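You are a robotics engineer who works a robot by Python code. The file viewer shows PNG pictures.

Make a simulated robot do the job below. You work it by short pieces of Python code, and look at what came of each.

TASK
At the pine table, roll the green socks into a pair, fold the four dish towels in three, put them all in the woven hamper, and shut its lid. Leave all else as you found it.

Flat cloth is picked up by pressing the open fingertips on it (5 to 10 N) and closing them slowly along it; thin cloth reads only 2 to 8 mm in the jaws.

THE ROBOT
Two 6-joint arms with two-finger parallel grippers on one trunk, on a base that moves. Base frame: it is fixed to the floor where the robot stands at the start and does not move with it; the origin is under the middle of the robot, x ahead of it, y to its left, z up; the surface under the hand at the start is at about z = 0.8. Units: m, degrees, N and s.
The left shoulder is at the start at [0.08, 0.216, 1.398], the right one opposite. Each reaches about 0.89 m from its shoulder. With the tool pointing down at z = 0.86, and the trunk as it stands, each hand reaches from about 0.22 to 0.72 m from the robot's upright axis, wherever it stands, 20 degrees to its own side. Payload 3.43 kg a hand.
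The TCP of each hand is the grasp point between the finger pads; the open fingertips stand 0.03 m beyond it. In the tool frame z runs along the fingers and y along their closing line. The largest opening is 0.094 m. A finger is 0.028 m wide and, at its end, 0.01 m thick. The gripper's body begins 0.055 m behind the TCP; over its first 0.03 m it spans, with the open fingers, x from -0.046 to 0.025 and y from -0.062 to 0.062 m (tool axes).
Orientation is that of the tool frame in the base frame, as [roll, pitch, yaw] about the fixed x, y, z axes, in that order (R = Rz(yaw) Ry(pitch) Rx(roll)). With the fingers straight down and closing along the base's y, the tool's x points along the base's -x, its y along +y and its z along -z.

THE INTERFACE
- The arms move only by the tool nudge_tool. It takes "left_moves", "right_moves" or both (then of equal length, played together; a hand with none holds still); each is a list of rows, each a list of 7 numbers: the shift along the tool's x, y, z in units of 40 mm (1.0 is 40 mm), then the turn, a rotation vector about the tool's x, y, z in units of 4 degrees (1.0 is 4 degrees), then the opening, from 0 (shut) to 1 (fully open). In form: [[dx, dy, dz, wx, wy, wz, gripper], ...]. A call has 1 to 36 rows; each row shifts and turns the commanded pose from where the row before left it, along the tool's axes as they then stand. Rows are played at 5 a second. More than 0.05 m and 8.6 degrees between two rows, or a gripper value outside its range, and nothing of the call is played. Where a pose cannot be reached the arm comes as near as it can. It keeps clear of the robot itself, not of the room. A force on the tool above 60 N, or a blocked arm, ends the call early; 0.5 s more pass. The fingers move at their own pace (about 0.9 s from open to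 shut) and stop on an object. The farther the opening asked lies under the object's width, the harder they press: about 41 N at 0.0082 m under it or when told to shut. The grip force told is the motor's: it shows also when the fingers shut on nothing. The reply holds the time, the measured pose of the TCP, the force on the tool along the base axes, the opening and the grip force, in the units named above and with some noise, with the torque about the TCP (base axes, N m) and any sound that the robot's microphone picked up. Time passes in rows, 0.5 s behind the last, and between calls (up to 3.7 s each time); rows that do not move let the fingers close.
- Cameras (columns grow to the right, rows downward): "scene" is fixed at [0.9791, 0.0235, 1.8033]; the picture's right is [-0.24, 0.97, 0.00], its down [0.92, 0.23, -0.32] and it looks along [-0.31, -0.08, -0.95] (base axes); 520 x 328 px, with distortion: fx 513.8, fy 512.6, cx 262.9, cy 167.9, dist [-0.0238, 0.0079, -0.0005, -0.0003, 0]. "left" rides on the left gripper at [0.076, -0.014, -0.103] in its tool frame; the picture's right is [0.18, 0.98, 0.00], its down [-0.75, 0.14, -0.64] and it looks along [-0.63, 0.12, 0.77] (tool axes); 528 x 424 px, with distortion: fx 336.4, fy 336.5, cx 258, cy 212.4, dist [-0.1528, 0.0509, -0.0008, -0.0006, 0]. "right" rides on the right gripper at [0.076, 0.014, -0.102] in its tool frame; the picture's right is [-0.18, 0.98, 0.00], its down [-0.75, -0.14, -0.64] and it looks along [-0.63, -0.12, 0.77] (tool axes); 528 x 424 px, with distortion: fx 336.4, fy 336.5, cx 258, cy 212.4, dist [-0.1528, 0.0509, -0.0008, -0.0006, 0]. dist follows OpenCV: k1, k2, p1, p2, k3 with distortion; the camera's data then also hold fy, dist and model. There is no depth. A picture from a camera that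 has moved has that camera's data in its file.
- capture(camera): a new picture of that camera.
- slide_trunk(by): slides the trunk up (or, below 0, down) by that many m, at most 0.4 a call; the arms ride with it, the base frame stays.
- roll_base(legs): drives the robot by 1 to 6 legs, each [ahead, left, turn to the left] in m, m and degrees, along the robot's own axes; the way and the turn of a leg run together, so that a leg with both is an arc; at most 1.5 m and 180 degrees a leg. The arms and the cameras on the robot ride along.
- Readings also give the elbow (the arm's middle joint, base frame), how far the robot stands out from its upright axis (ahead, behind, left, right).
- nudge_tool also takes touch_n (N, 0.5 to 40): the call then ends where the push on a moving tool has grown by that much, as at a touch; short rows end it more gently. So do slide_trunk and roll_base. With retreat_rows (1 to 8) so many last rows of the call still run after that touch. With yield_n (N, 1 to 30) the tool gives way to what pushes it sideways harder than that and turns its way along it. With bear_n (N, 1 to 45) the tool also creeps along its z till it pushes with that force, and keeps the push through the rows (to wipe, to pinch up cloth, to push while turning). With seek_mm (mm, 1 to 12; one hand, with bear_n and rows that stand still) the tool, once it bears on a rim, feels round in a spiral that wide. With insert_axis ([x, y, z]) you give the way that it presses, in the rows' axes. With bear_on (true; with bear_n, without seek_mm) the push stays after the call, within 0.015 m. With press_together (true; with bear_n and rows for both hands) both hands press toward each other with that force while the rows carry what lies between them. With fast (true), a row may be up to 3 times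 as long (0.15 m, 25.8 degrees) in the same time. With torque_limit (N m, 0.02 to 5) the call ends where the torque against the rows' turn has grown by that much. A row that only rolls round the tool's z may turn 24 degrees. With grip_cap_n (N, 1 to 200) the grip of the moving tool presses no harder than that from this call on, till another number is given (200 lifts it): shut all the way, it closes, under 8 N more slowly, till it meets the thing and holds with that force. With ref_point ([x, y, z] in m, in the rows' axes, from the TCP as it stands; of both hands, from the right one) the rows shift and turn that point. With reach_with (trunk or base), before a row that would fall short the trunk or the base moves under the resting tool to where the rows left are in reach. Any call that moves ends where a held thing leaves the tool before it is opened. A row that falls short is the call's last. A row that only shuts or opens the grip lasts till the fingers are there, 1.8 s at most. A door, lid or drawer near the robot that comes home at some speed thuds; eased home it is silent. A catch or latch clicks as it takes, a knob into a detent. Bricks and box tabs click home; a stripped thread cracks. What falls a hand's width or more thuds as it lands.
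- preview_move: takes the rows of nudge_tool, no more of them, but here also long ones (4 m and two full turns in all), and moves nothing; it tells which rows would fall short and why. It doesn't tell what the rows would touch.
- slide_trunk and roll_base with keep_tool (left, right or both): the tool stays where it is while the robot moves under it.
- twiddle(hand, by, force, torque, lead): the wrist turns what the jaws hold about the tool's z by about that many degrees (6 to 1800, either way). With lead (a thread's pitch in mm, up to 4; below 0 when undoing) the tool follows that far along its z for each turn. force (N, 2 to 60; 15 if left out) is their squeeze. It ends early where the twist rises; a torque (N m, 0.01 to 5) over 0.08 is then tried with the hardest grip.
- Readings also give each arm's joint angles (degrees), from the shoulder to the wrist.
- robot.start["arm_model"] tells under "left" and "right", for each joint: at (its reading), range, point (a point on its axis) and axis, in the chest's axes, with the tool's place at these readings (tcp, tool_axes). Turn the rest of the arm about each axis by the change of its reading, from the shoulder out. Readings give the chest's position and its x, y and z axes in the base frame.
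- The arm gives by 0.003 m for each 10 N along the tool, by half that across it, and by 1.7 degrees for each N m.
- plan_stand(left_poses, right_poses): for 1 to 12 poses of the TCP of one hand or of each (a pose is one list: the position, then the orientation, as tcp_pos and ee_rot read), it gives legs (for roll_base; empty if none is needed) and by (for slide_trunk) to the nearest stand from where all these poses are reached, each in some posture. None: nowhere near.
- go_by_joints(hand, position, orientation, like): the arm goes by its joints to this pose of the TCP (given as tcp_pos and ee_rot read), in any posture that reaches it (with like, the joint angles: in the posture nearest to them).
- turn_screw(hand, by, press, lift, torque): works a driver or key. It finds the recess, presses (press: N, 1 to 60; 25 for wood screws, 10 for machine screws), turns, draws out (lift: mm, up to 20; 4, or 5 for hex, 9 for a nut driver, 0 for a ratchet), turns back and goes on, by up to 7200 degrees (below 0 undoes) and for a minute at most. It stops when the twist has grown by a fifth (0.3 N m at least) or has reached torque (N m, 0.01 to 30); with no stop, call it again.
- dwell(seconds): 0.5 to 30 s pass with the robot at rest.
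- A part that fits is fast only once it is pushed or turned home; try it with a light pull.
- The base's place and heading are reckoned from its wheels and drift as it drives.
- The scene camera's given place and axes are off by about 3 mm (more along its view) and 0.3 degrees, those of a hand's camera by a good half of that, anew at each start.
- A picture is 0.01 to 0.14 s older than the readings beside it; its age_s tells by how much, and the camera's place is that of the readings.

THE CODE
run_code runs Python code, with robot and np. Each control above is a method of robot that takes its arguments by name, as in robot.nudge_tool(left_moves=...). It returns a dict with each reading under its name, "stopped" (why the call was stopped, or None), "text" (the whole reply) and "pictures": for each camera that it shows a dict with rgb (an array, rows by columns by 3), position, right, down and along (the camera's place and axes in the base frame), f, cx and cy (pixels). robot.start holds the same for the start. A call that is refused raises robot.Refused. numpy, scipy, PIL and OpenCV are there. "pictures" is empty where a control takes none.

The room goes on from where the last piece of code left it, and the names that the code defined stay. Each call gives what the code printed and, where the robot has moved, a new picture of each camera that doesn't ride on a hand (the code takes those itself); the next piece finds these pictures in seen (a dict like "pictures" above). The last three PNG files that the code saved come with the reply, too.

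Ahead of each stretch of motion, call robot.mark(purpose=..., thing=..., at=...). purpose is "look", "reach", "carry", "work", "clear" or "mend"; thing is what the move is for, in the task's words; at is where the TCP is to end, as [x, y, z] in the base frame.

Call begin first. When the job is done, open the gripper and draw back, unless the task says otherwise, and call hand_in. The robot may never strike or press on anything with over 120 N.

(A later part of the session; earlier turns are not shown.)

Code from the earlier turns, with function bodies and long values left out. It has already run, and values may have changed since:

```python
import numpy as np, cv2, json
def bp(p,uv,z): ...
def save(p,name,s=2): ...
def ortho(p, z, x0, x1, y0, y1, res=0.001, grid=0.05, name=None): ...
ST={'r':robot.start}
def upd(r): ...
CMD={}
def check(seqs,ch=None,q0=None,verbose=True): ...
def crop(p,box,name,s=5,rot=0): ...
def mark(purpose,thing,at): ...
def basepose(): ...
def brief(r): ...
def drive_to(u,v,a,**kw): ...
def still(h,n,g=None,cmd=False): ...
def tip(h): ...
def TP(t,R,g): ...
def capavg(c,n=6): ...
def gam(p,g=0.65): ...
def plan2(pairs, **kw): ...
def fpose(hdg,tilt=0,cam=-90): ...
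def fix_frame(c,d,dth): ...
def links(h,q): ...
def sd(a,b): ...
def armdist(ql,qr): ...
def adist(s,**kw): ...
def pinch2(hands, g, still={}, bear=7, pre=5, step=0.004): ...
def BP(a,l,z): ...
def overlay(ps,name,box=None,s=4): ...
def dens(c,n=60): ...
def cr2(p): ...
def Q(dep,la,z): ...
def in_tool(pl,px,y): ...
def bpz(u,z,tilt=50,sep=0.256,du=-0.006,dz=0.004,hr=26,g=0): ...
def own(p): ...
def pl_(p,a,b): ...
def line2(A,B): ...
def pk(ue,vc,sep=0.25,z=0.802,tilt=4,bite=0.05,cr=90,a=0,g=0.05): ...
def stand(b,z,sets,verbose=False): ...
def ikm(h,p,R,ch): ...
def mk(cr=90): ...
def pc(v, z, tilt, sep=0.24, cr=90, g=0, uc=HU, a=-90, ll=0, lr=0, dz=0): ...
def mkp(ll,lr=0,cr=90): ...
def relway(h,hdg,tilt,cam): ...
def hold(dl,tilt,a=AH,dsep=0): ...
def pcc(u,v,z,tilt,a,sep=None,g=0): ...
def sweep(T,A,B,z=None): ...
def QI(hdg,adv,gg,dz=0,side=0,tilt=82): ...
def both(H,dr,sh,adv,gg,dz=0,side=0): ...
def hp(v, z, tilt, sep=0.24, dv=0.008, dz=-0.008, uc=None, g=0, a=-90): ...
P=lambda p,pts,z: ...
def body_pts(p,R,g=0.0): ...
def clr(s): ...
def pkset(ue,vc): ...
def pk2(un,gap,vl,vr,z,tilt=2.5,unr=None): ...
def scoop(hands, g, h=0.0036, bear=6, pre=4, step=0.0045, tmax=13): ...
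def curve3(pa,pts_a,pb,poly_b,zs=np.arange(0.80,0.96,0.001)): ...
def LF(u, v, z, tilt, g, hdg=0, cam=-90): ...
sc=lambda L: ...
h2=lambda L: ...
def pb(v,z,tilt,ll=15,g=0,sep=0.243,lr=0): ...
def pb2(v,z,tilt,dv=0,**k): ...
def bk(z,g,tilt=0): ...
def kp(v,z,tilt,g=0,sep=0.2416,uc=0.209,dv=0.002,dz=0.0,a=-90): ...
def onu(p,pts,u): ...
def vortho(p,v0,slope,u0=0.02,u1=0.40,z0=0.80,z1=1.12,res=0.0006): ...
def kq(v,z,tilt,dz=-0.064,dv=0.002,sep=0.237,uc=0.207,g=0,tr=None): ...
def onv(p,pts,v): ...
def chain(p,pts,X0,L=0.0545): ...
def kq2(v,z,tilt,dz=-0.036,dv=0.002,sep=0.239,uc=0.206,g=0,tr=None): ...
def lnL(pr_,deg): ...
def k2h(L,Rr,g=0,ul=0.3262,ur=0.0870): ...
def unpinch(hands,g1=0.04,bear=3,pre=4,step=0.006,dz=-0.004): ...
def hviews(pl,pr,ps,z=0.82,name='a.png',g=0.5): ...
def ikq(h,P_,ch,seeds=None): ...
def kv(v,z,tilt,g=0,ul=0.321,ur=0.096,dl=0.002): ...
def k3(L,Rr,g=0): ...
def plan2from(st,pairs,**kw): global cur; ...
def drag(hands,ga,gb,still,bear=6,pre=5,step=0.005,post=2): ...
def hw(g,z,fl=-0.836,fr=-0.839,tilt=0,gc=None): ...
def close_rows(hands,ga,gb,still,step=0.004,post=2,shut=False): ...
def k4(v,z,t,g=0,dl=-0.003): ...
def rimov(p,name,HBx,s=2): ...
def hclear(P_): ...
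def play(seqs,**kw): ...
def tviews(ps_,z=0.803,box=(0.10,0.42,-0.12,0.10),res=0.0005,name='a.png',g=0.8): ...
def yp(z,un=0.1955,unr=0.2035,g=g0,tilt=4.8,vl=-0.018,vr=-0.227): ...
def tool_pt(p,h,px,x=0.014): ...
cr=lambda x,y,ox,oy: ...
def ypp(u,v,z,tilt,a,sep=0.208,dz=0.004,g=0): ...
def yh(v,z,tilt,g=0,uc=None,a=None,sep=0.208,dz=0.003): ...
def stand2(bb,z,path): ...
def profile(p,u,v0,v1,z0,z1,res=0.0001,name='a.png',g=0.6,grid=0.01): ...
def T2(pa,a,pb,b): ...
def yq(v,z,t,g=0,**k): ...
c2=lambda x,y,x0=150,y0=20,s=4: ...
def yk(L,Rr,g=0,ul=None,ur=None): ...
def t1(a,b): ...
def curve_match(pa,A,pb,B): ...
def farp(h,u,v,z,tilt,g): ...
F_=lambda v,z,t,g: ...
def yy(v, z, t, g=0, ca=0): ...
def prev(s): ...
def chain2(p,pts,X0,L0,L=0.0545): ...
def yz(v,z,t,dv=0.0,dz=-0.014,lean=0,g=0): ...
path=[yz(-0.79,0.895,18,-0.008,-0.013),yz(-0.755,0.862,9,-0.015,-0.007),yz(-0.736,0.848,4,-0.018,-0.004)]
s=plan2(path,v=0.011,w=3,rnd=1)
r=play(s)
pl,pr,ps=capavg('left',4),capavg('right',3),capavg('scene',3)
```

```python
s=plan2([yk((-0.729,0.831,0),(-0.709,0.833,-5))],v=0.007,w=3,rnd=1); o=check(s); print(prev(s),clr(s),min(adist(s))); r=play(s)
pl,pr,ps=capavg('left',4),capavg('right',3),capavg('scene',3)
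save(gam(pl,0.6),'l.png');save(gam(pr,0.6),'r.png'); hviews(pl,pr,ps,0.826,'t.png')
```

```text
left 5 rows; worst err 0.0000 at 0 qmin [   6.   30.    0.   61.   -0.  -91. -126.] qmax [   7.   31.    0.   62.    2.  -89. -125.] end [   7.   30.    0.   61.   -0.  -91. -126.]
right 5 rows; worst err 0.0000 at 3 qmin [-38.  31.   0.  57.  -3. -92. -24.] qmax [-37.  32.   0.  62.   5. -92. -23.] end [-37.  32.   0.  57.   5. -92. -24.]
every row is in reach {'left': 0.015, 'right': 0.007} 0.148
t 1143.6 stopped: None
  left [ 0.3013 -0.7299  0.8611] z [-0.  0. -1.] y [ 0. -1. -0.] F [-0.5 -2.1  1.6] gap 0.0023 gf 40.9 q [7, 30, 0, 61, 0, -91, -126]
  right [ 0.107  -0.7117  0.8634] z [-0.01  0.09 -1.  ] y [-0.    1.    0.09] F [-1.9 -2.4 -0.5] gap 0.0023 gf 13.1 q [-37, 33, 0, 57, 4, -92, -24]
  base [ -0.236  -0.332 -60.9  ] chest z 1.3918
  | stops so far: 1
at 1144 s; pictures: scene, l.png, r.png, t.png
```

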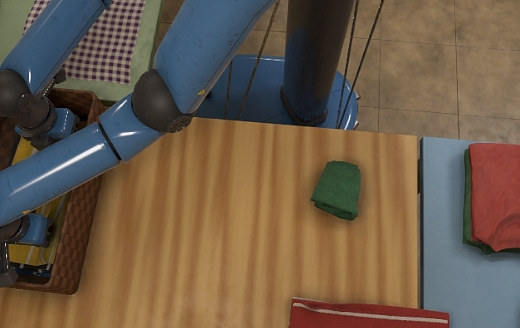

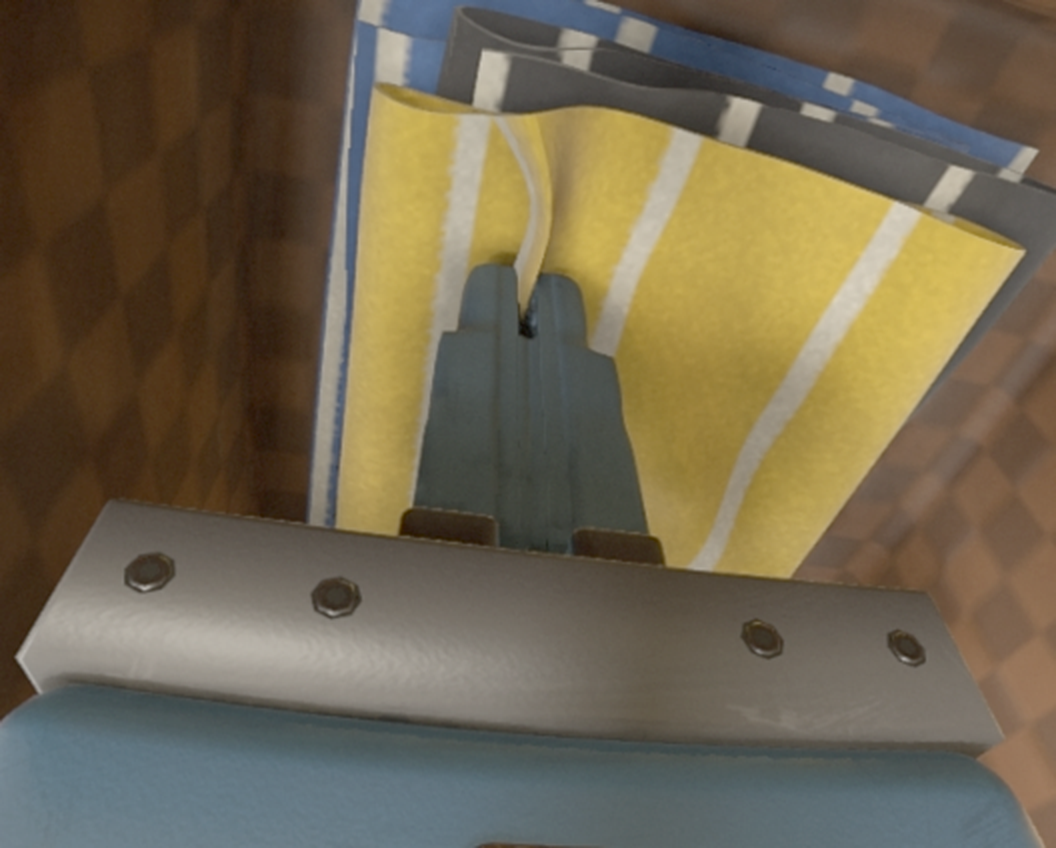

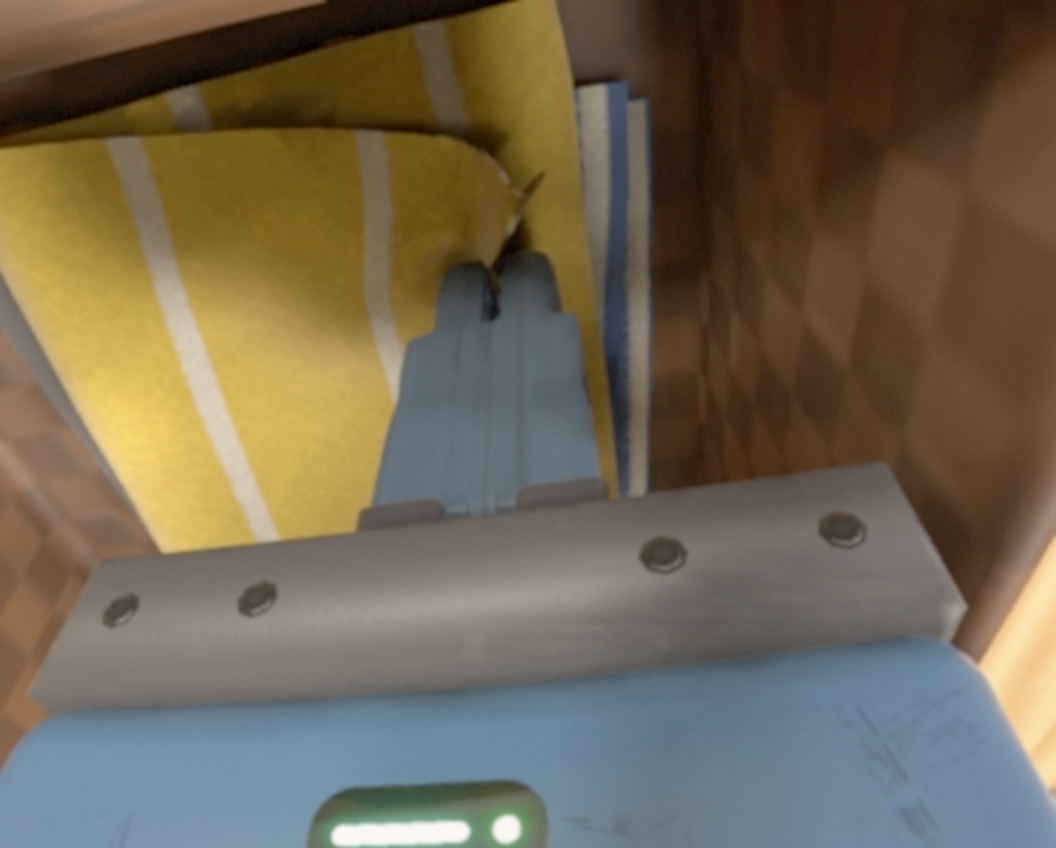

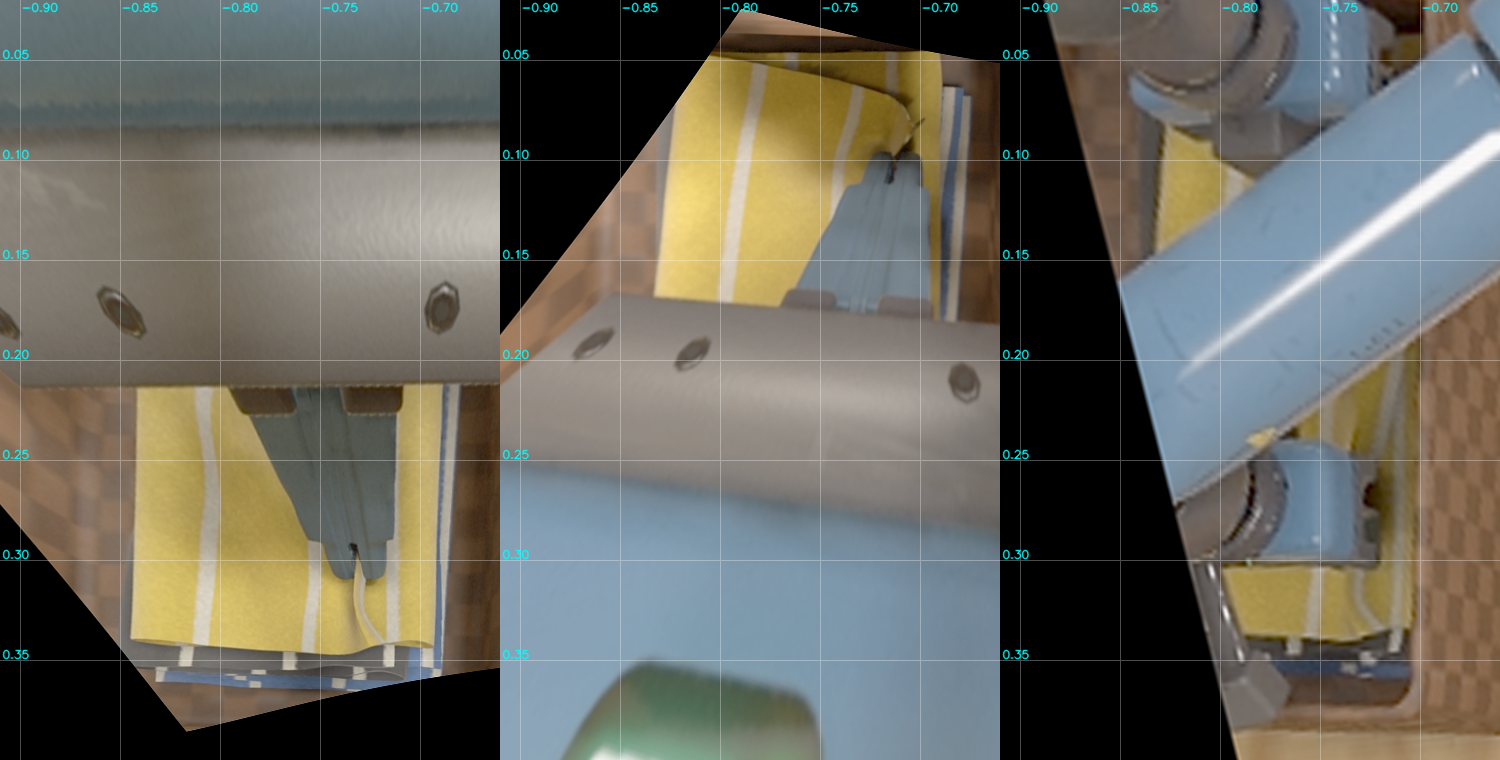

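```python
s1={h:still(h,3,0.022/0.094) for h in ('left','right')}
st=tuple(s1[h][-1] for h in ('left','right'))
s2=plan2from(st,[yk((-0.722,0.842,-3),(-0.703,0.844,-8),0.022),yk((-0.716,0.856,-4),(-0.700,0.858,-9),0.022),yk((-0.72,0.872,-2),(-0.708,0.874,-5),0.022)],v=0.008,w=3,rnd=1)
s={h:s1[h]+s2[h] for h in s1}; print(clr(s),prev(s))
mark('clear','yellow dish towel',s['left'][-1][0]); r=play(s)
pl,pr,ps=capavg('left',4),capavg('right',3),capavg('scene',3)
save(gam(pl,0.6),'l.png');save(gam(pr,0.6),'r.png'); hviews(pl,pr,ps,0.826,'t.png')
```

```text
{'left': 0.013, 'right': 0.007} every row is in reach
t 1146.5 stopped: None
  left [ 0.3014 -0.7204  0.902 ] z [-0.    0.03 -1.  ] y [ 0.   -1.   -0.03] F [-0.7 -1.3 -1.1] gap 0.0223 gf 0.1 q [7, 29, 0, 70, -1, -101, -126]
  right [ 0.1065 -0.7101  0.9029] z [ 0.01  0.09 -1.  ] y [0.   1.   0.09] F [-3.1  0.2 -1.4] gap 0.0223 gf 0.1 q [-37, 31, 0, 66, 5, -99, -23]
  base [ -0.236  -0.332 -60.9  ] chest z 1.3918
  | stops so far: 1
at 1146 s; pictures: scene, l.png, r.png, t.png
```

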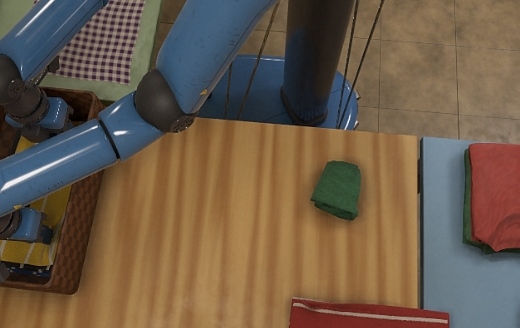

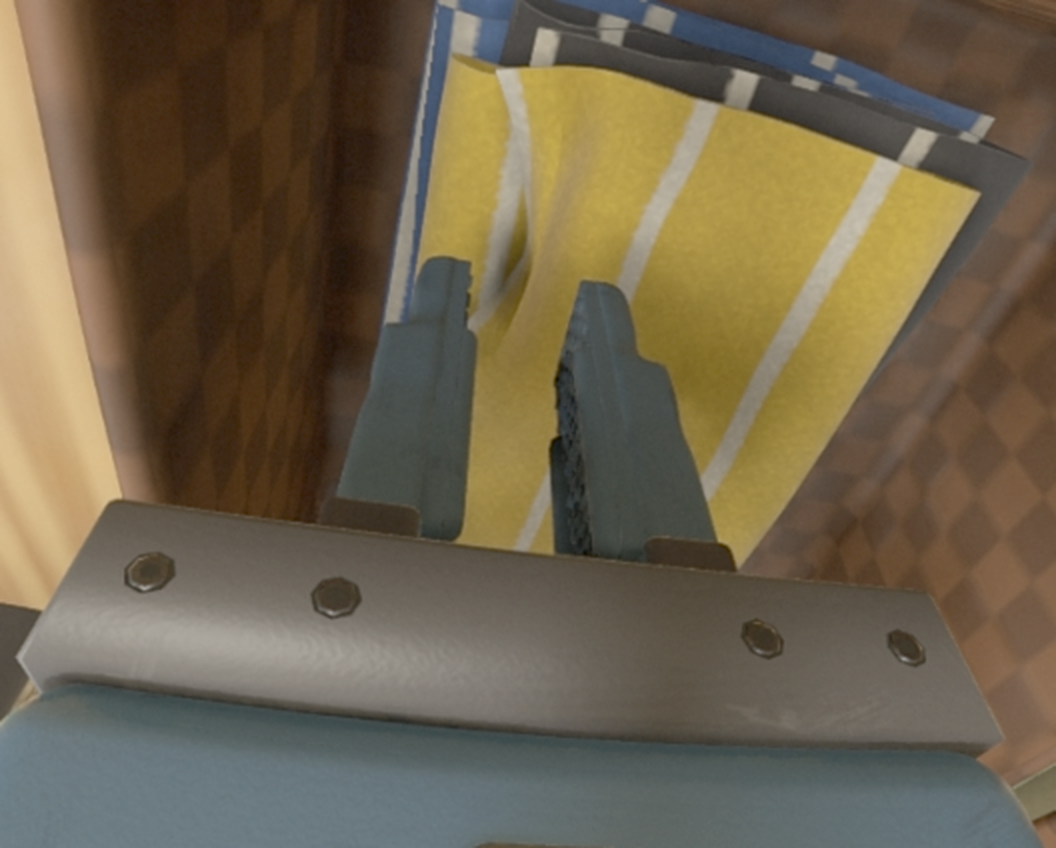

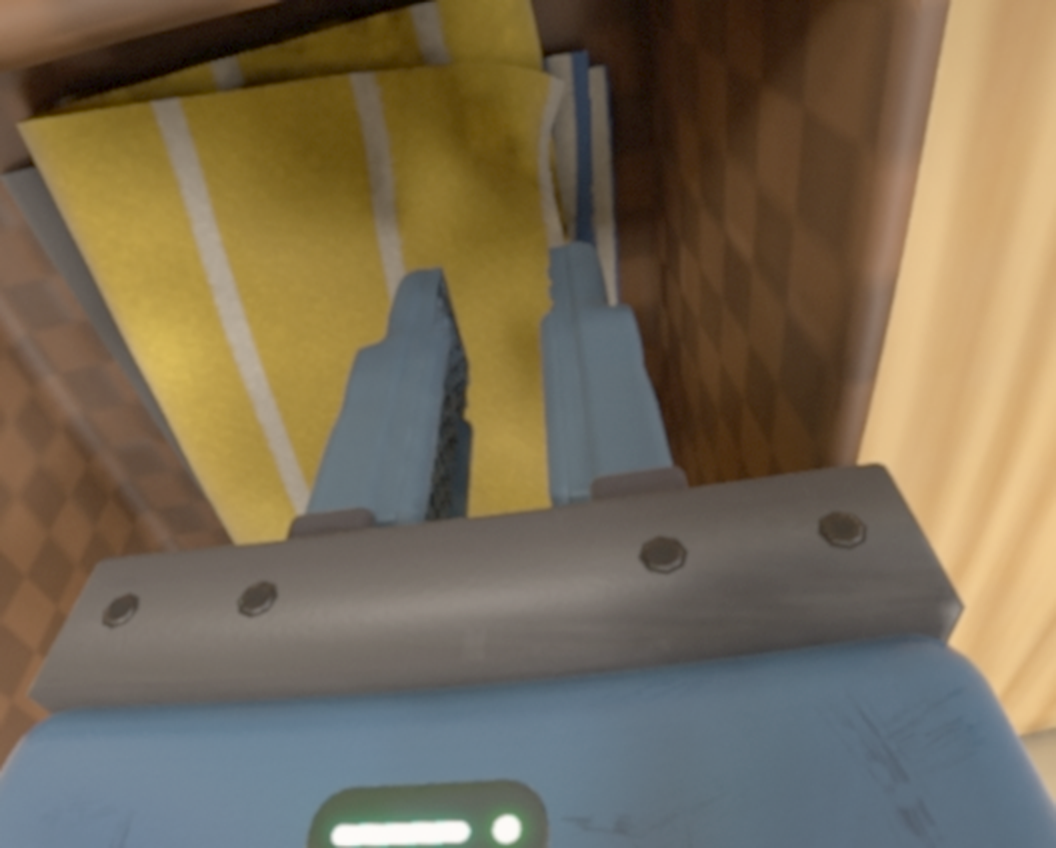

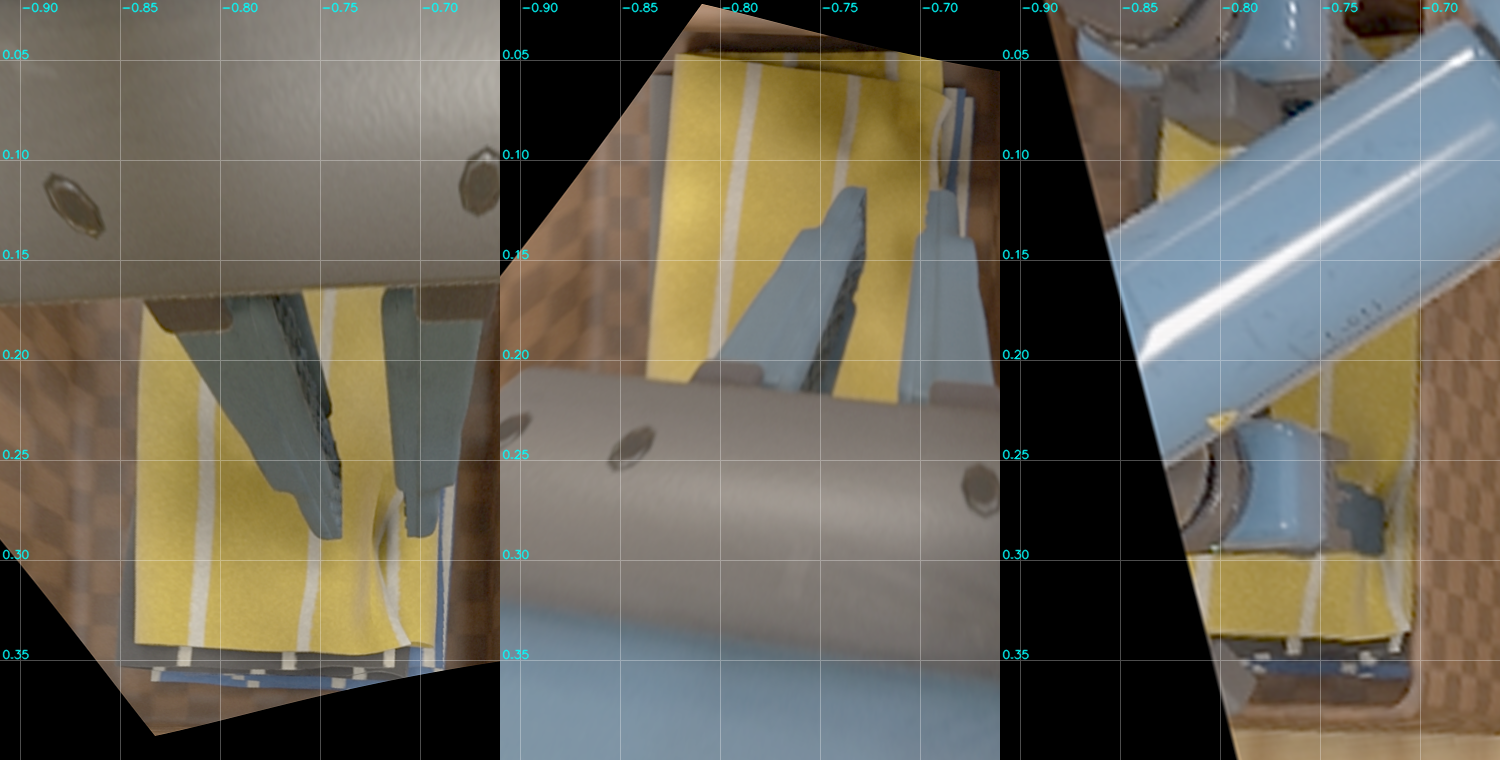

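```python
print([l for l in ST['r']['text'].split('\n') if 'stands out' in l])
path=[pk2(0.349,0.038,-0.018,-0.227,z,tilt=4.8) for z in (0.858,0.8065)]+[ypp(0.36,-0.122,0.955,20,0)]
for bb in [(-0.27,-0.20,8),(-0.278,-0.20,8),(-0.28,-0.19,5),(-0.285,-0.18,4),(-0.27,-0.215,8)]:
    for z in (1.392,1.36): print(bb,z,stand2(bb,z,path))
psa=capavg('scene',6); ortho(gam(psa,0.8),0.804,0.32,0.42,-0.27,0.07,res=0.0003,grid=0.02,name='a.png')
```

```text
['stands out: [0.66, 0.41, 0.38, 0.32]']
(-0.27, -0.2, 8) 1.392 [(51, -84, 63, -90, np.float64(0.0), 0.209), (35, -72, 52, -80, np.float64(0.0), 0.209), (86, -93, 93, -97, np.float64(0.0), 0.208)]
(-0.27, -0.2, 8) 1.36 [(58, -91, 69, -96, np.float64(0.0), 0.209), (46, -80, 59, -86, np.float64(0.0), 0.209), (89, -98, 96, -102, np.float64(0.0), 0.208)]
(-0.278, -0.2, 8) 1.392 [(47, -83, 61, -89, np.float64(0.0), 0.209), (28, -69, 48, -78, np.float64(0.0), 0.209), (84, -92, 91, -96, np.float64(0.0), 0.208)]
(-0.278, -0.2, 8) 1.36 [(54, -89, 66, -95, np.float64(0.0), 0.209), (42, -78, 57, -85, np.float64(0.0), 0.209), (87, -97, 95, -101, np.float64(0.0), 0.208)]
(-0.28, -0.19, 5) 1.392 [(51, -85, 57, -87, np.float64(0.0), 0.209), (35, -72, 43, -76, np.float64(0.0), 0.209), (86, -93, 89, -95, np.float64(0.0), 0.208)]
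(-0.28, -0.19, 5) 1.36 [(58, -91, 63, -93, np.float64(0.0), 0.209), (46, -80, 52, -83, np.float64(0.0), 0.209), (89, -98, 92, -100, np.float64(0.0), 0.208)]
(-0.285, -0.18, 4) 1.392 [(50, -84, 54, -86, np.float64(0.0), 0.209), (34, -72, 40, -75, np.float64(0.0), 0.209), (86, -93, 88, -95, np.float64(0.0), 0.208)]
(-0.285, -0.18, 4) 1.36 [(57, -90, 61, -92, np.float64(0.0), 0.209), (45, -80, 50, -82, np.float64(0.0), 0.209), (89, -98, 91, -100, np.float64(0.0), 0.208)]
(-0.27, -0.215, 8) 1.392 [(51, -85, 62, -89, np.float64(0.0), 0.209), (35, -72, 50, -79, np.float64(0.0), 0.209), (86, -93, 92, -97, np.float64(0.0), 0.208)]
(-0.27, -0.215, 8) 1.36 [(58, -91, 67, -95, np.float64(0.0), 0.209), (46, -80, 58, -86, np.float64(0.0), 0.209), (89, -98, 95, -102, np.float64(0.0), 0.208)]
at 1146 s; pictures: a.png
```

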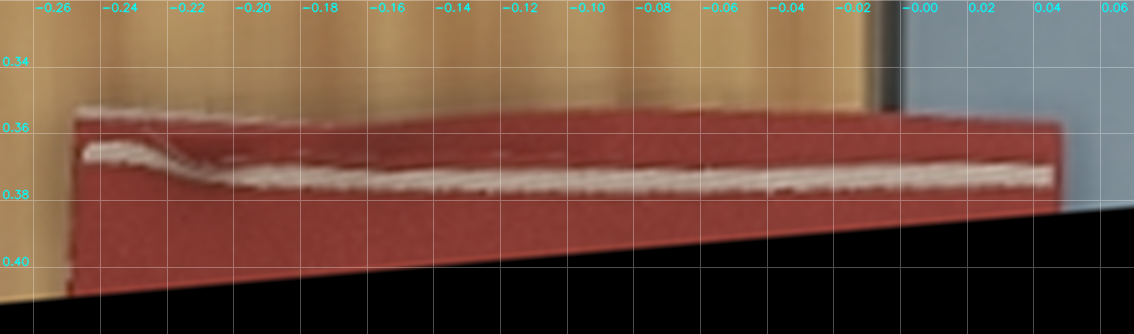

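```python
s=plan2([yq(-0.725,0.93,6,0.03),yq(-0.73,0.975,16,0.038)],v=0.03,w=5,rnd=1); o=check(s); print(clr(s),prev(s))
mark('clear','yellow dish towel',s['left'][-1][0]); r=play(s,quiet=True)
pl,pr,ps=capavg('left',4),capavg('right',3),capavg('scene',3); hviews(pl,pr,ps,0.826,'a.png')
mark('reach','red dish towel',[0.368,-0.018,0.888])
r=drive_to(-0.26,-0.209,6)
pl,pr,ps=capavg('left',3),capavg('right',3),capavg('scene',3)
save(gam(pl,0.8),'l.png');save(gam(pr,0.8),'r.png')
```

```text
left 6 rows; worst err 0.0000 at 3 qmin [   8.   25.    0.   72.   -0. -107. -126.] qmax [  11.   29.    0.   95.   11. -102. -126.] end [  11.   25.    0.   95.   11. -107. -126.]
right 6 rows; worst err 0.0000 at 1 qmin [ -43.   31.    0.   68.  -16. -110.  -24.] qmax [ -37.   31.    0.   85.    3. -101.  -23.] end [ -43.   31.    0.   85.  -16. -110.  -24.]
{'left': 0.031, 'right': 0.027} every row is in reach
t 1151.6 stopped: None
  left [0.3156 0.118  1.004 ] z [ 0.25 -0.11 -0.96] y [ 0.88 -0.39  0.27] F [ 3.4 -1.3  1.3] gap 0.0365 gf 0.0 q [11, 25, 0, 95, 10, -107, -126]
  right [ 0.237  -0.0586  1.0037] z [ 0.25 -0.12 -0.96] y [-0.88  0.39 -0.27] F [-0.4 -0.7 -1.2] gap 0.0362 gf 0.0 q [-43, 31, 0, 84, -16, -110, -24]
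  base [-0.259 -0.212  4.9  ] chest z 1.3918
  | stops so far: 1
at 1152 s; pictures: scene, a.png, l.png, r.png
```

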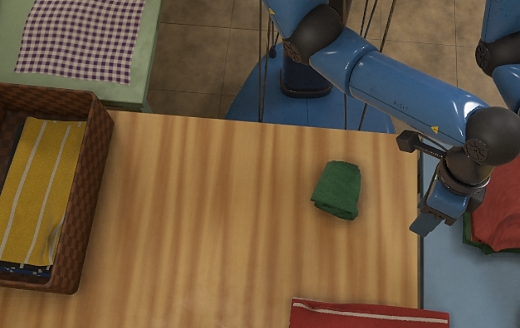

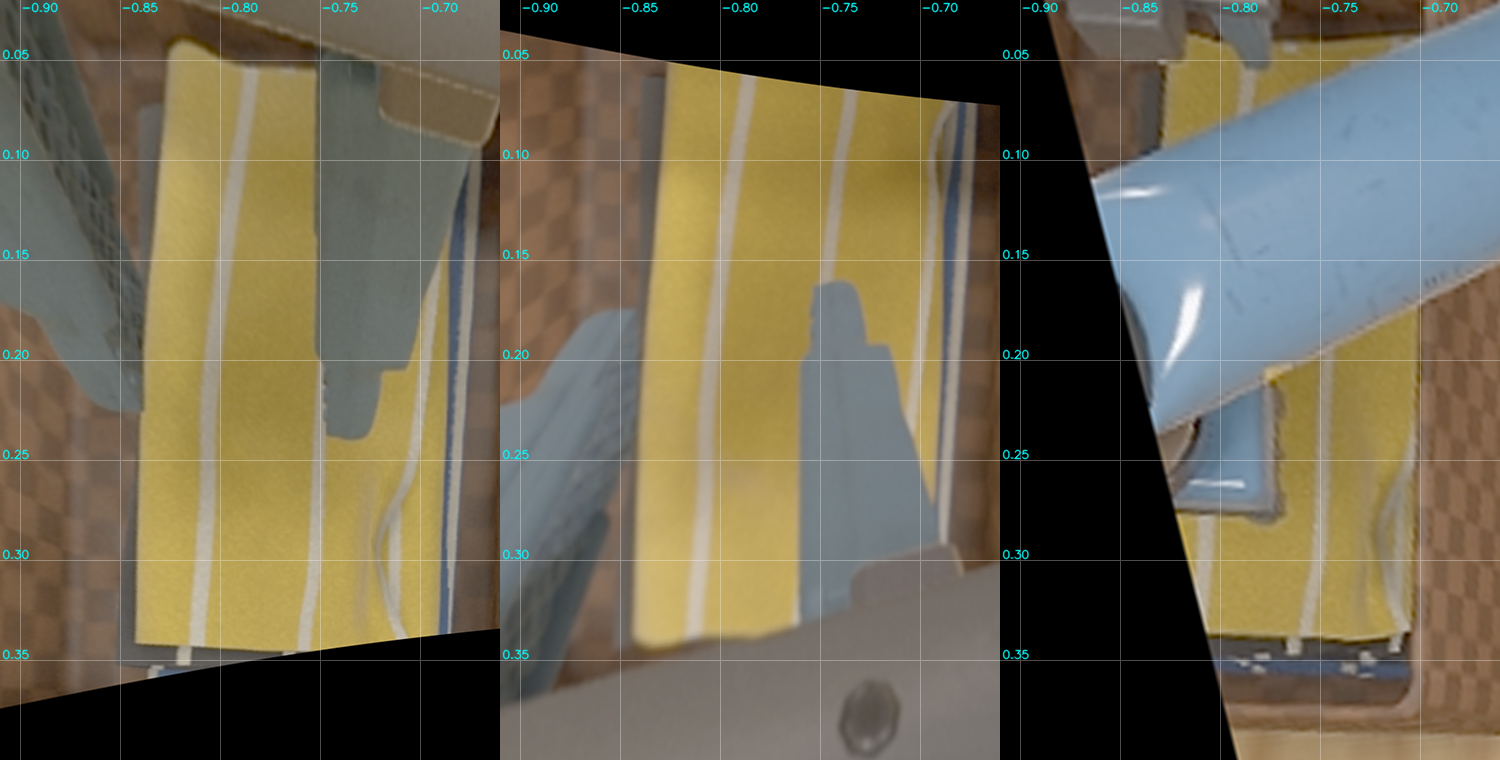

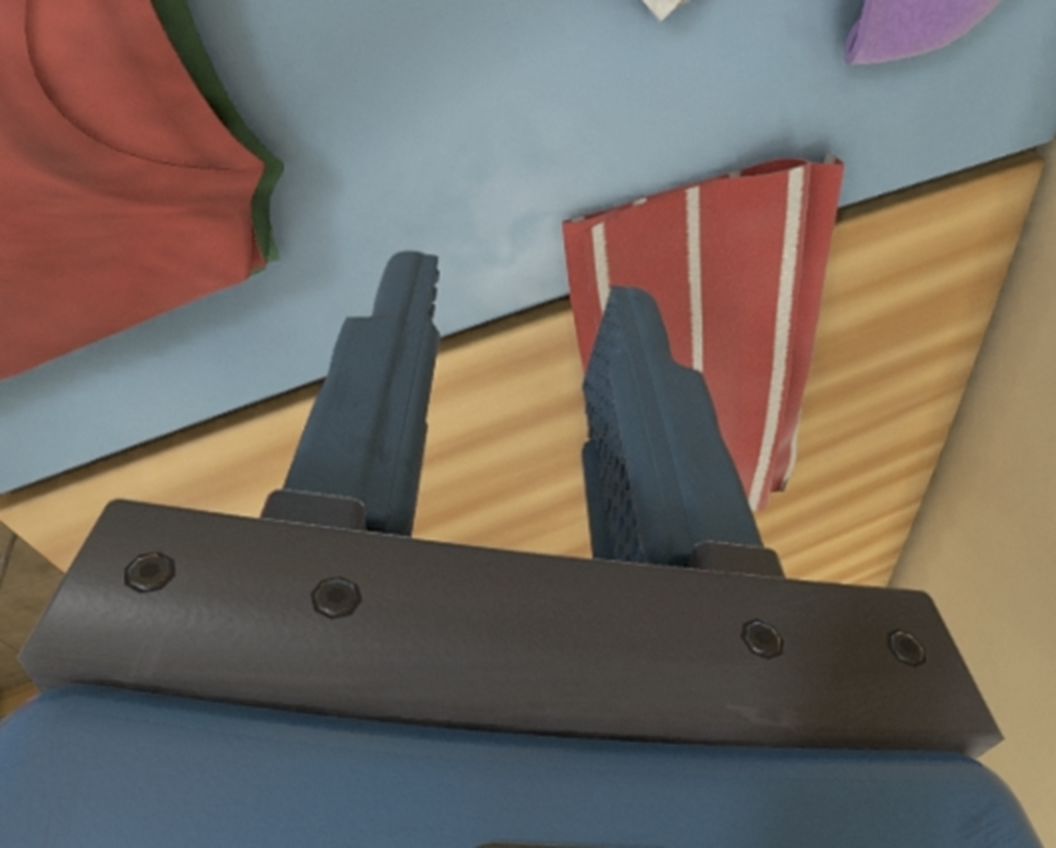

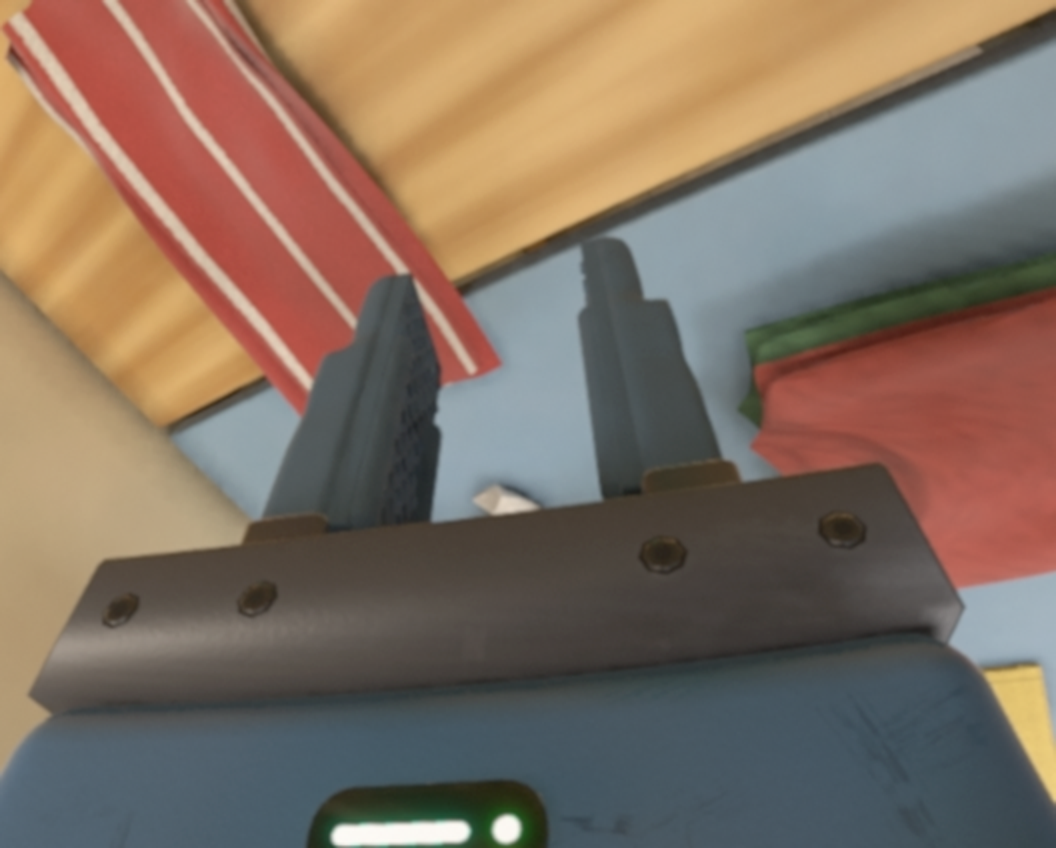

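```python
tviews([pl,pr,ps],z=0.802,box=(0.0,0.72,-0.28,0.12),res=0.0008,name='a.png')
print('gap L',P(pl,[(0,494),(320,381),(442,338),(568,296),(840,208),(1040,146)],0.8005))
print('gap R',P(pr,[(172,433),(265,388),(465,294),(700,192),(1050,28)],0.8005))
print('corner L',P(pl,[(563,221),(592,225)],0.804),'R',P(pr,[(501,364),(477,374)],0.804))
print('scene',[bp(ps,b,0.804)[0].round(3) for b in [(450,312),(292,297)]],[bp(ps,b,0.8005)[0].round(3) for b in [(423,170),(423.5,300)]])
```

```text
gap L [array([ 0.034, -0.005,  0.8  ]), array([ 0.23 , -0.011,  0.8  ]), array([ 0.3  , -0.012,  0.8  ]), array([ 0.373, -0.014,  0.8  ]), array([ 0.545, -0.017,  0.8  ]), array([ 0.696, -0.021,  0.8  ])]
gap R [array([ 0.687, -0.026,  0.8  ]), array([ 0.555, -0.021,  0.8  ]), array([ 0.371, -0.015,  0.8  ]), array([ 0.235, -0.01 ,  0.8  ]), array([ 0.095, -0.011,  0.8  ])]
corner L [array([0.378, 0.033, 0.804]), array([0.392, 0.026, 0.804])] R [array([0.377, 0.031, 0.804]), array([0.396, 0.031, 0.804])]
scene [array([0.355, 0.051, 0.804]), array([ 0.353, -0.247,  0.804])] [array([0.075, 0.004, 0.8  ]), array([0.337, 0.003, 0.8  ])]
at 1152 s; pictures: t.png, a.png
```

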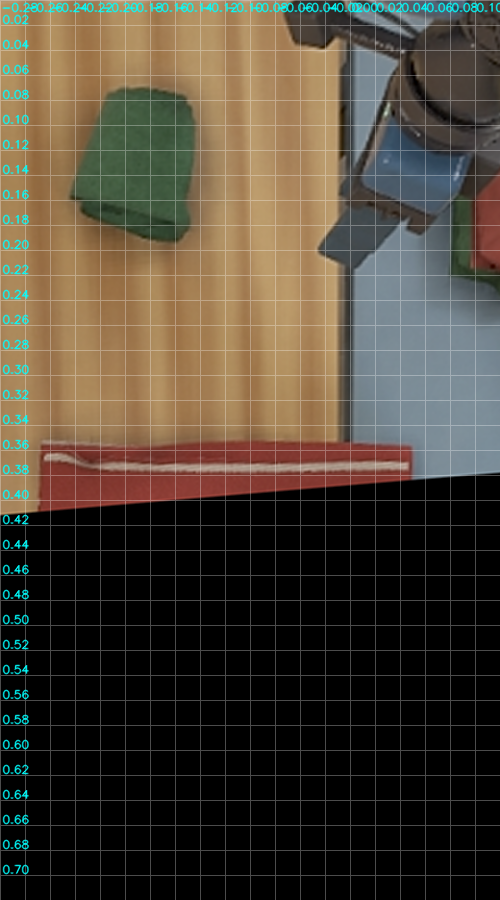

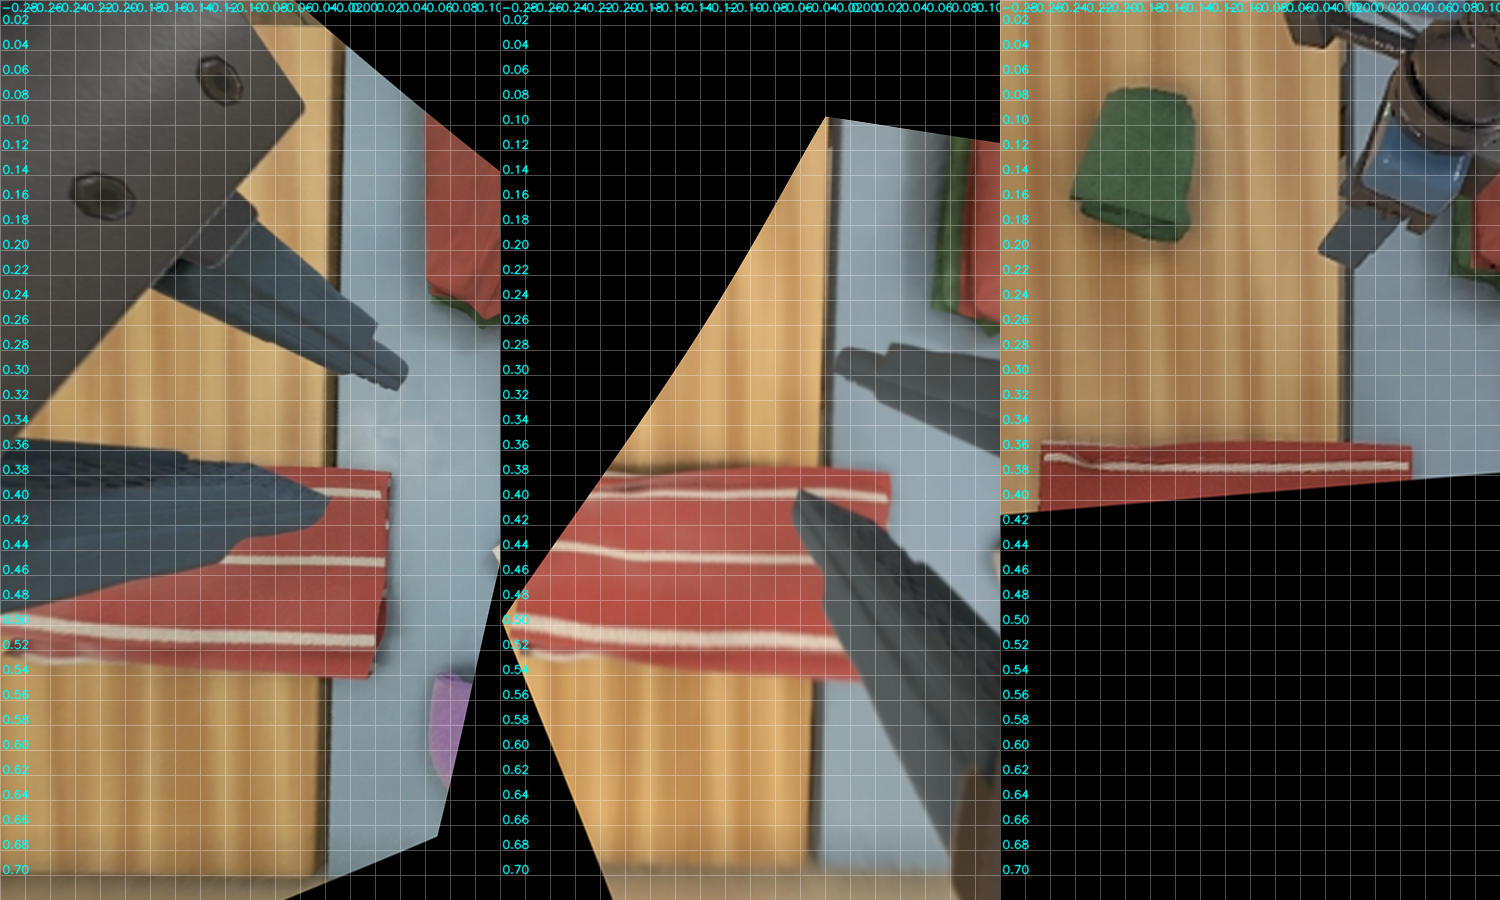

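```python
fix_frame([0.3775,0.032,0],[-0.021,0.016,0],1.5); print(basepose())
s=plan2([pk2(0.340,0.038,-0.018,-0.227,0.885,tilt=6),pk2(0.346,0.038,-0.018,-0.227,0.856,tilt=4.8)],v=0.036,w=6,rnd=1.5)
o=check(s); print(prev(s),min(adist(s)))
mark('reach','red dish towel',s['left'][-1][0]); r=play(s)
pl,pr,ps=capavg('left',4),capavg('right',4),capavg('scene',3)
save(gam(pl,0.8),'l.png');save(gam(pr,0.8),'r.png')
tviews([pl,pr],z=0.803,box=(0.30,0.55,-0.27,0.07),res=0.0004,name='t.png')
```

```text
(np.float64(-0.2730691984291481), np.float64(-0.2121622502447456), 6.4)
left 10 rows; worst err 0.0000 at 6 qmin [  -9.   25.    0.   54.   -0. -106. -124.] qmax [ 10.  37.   0.  94.  10. -86. -87.] end [ -9.  37.   0.  54.  -0. -86. -87.]
right 10 rows; worst err 0.0000 at 6 qmin [ -42.   28.    0.   59.  -16. -109.  -70.] qmax [-14.  34.   0.  85.  -2. -88. -26.] end [-14.  34.   0.  59.  -2. -88. -70.]
every row is in reach 0.156
t 1154.1 stopped: None
  left [ 0.3615 -0.0174  0.8865] z [ 0.08 -0.   -1.  ] y [1.   0.   0.08] F [ 2.4 -0.3  1.5] gap 0.0365 gf 0.1 q [-9, 36, 0, 54, 0, -86, -87]
  right [ 0.3618 -0.2258  0.8866] z [ 0.08 -0.   -1.  ] y [-1.   -0.   -0.08] F [-1.1 -2.1 -0.6] gap 0.0362 gf 0.1 q [-14, 34, 0, 59, -2, -88, -70]
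  base [-0.273 -0.212  6.4  ] chest z 1.3919
  | stops so far: 1
at 1154 s; pictures: scene, l.png, r.png, t.png
```

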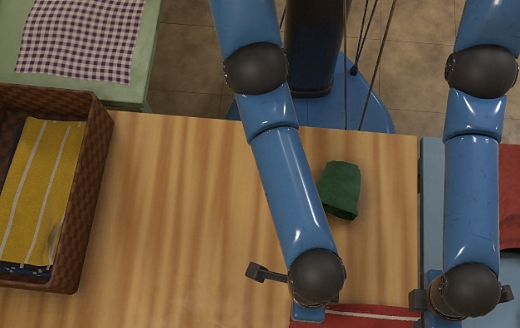

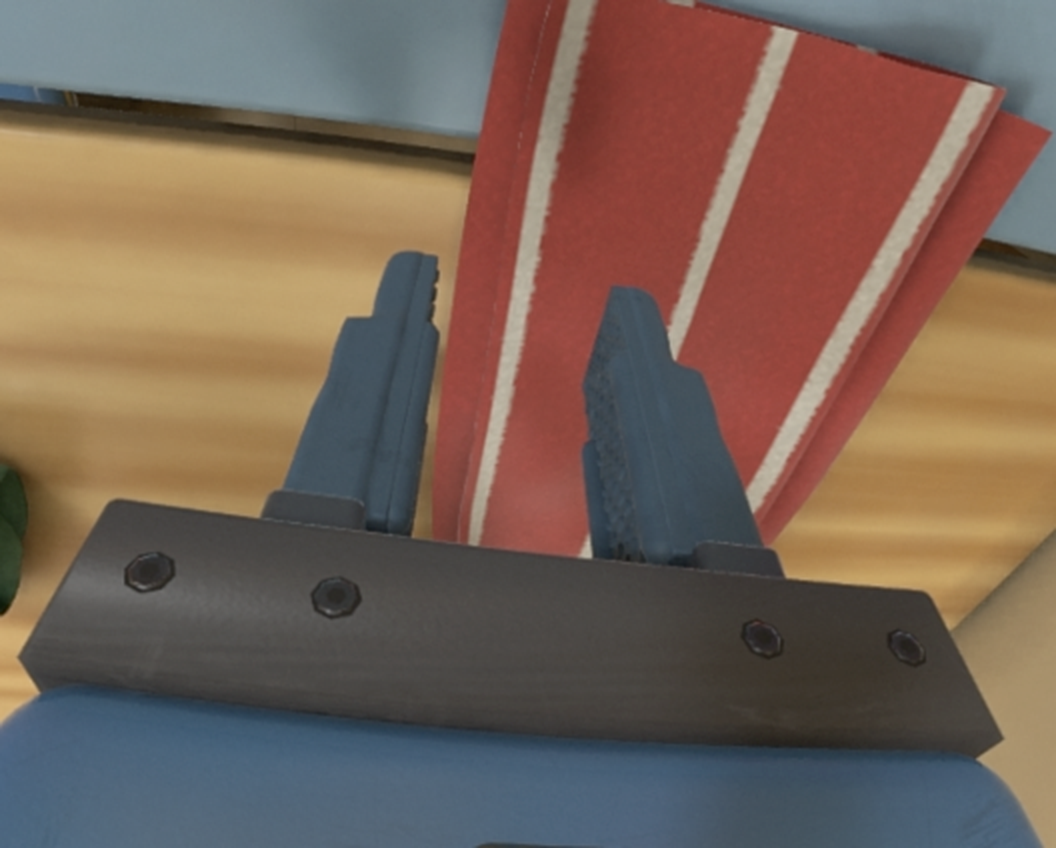

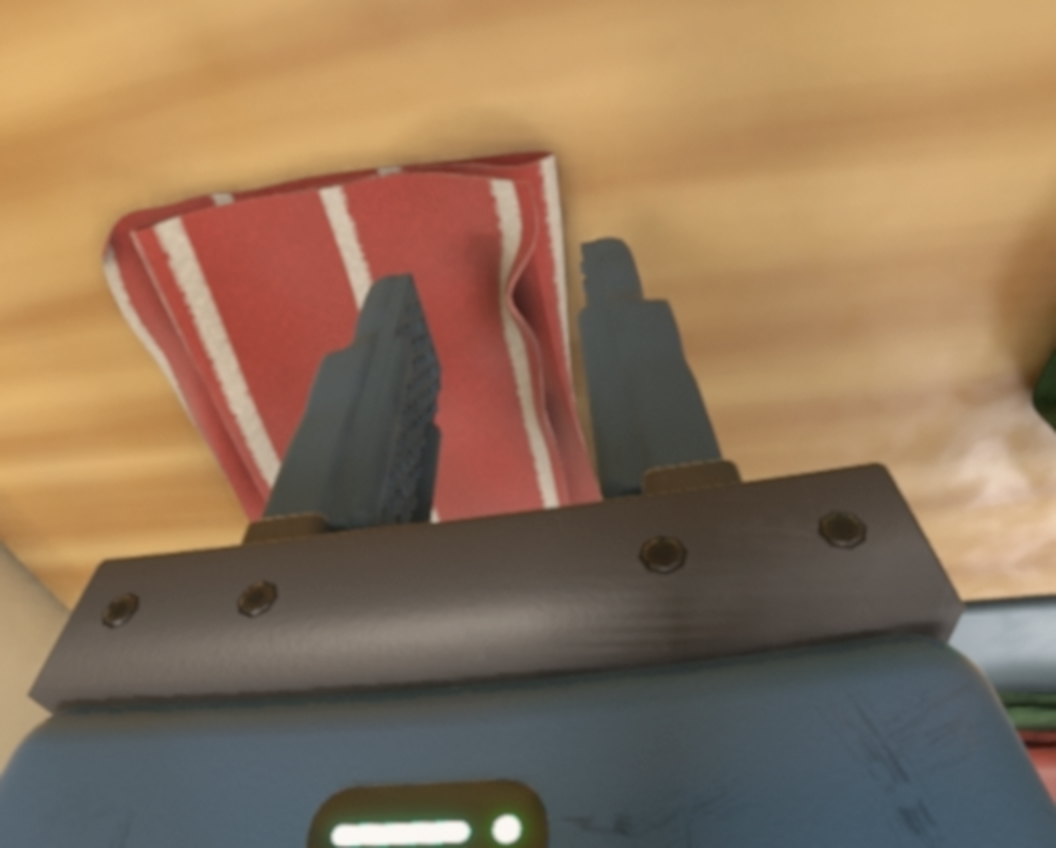

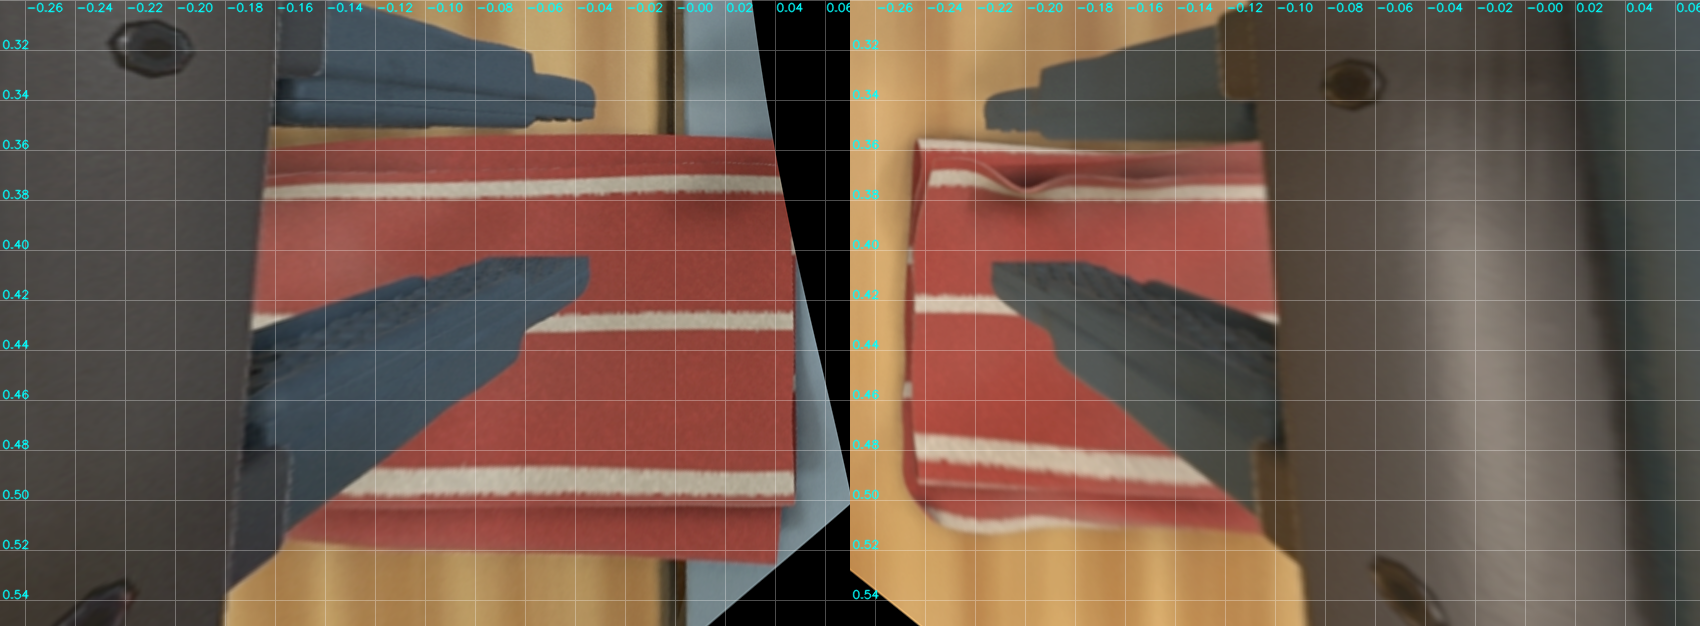

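```python
def fart(h,u,v,z,tilt,g,a=0):
    R=fpose(a,tilt,-90 if h=='left' else 90); e=R[:,1]*(1 if h=='left' else -1)
    return TP(np.array([u,v,z])-e*g/2,R,g/0.094)
bb=basepose()
path=[(fart('left',0.398,0.019,0.8035,t,g),fart('right',0.398,-0.212,0.8035,t,g)) for t,g in ((-1,0.036),(-2,0.002))]
for z in (1.392,1.36,1.33,1.30): print(z,stand2(bb,z,path))
crop(gam(pl,0.8),(215,0,335,140),'a.png',7); crop(gam(pr,0.8),(210,65,320,260),'b.png',5)
print(P(pl,[(549,5),(531,90),(513,175),(500,245),(507,5),(478,135)],0.806))
print(P(pr,[(527,185),(535,220),(522,265),(513,292),(530,325),(541,370),(556,160),(568,300)],0.806))
```

```text
1.392 [(12, -64, 12, -65, np.float64(0.011), 0.232), (12, -63, 12, -64, np.float64(0.025), 0.235)]
1.36 [(19, -73, 33, -80, np.float64(0.0), 0.231), (12, -68, 12, -69, np.float64(0.013), 0.232)]
1.33 [(36, -84, 43, -87, np.float64(0.0), 0.231), (12, -72, 28, -81, np.float64(0.003), 0.231)]
1.3 [(45, -91, 50, -94, np.float64(0.0), 0.231), (29, -85, 39, -89, np.float64(0.0), 0.231)]
[array([0.366, 0.04 , 0.806]), array([0.365, 0.019, 0.806]), array([ 0.365, -0.004,  0.806]), array([ 0.365, -0.025,  0.806]), array([0.356, 0.038, 0.806]), array([0.354, 0.005, 0.806])]
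[array([ 0.364, -0.236,  0.806]), array([ 0.363, -0.226,  0.806]), array([ 0.369, -0.212,  0.806]), array([ 0.374, -0.204,  0.806]), array([ 0.371, -0.191,  0.806]), array([ 0.37 , -0.173,  0.806]), array([ 0.355, -0.242,  0.806]), array([ 0.357, -0.199,  0.806])]
at 1154 s; pictures: a.png, b.png
```

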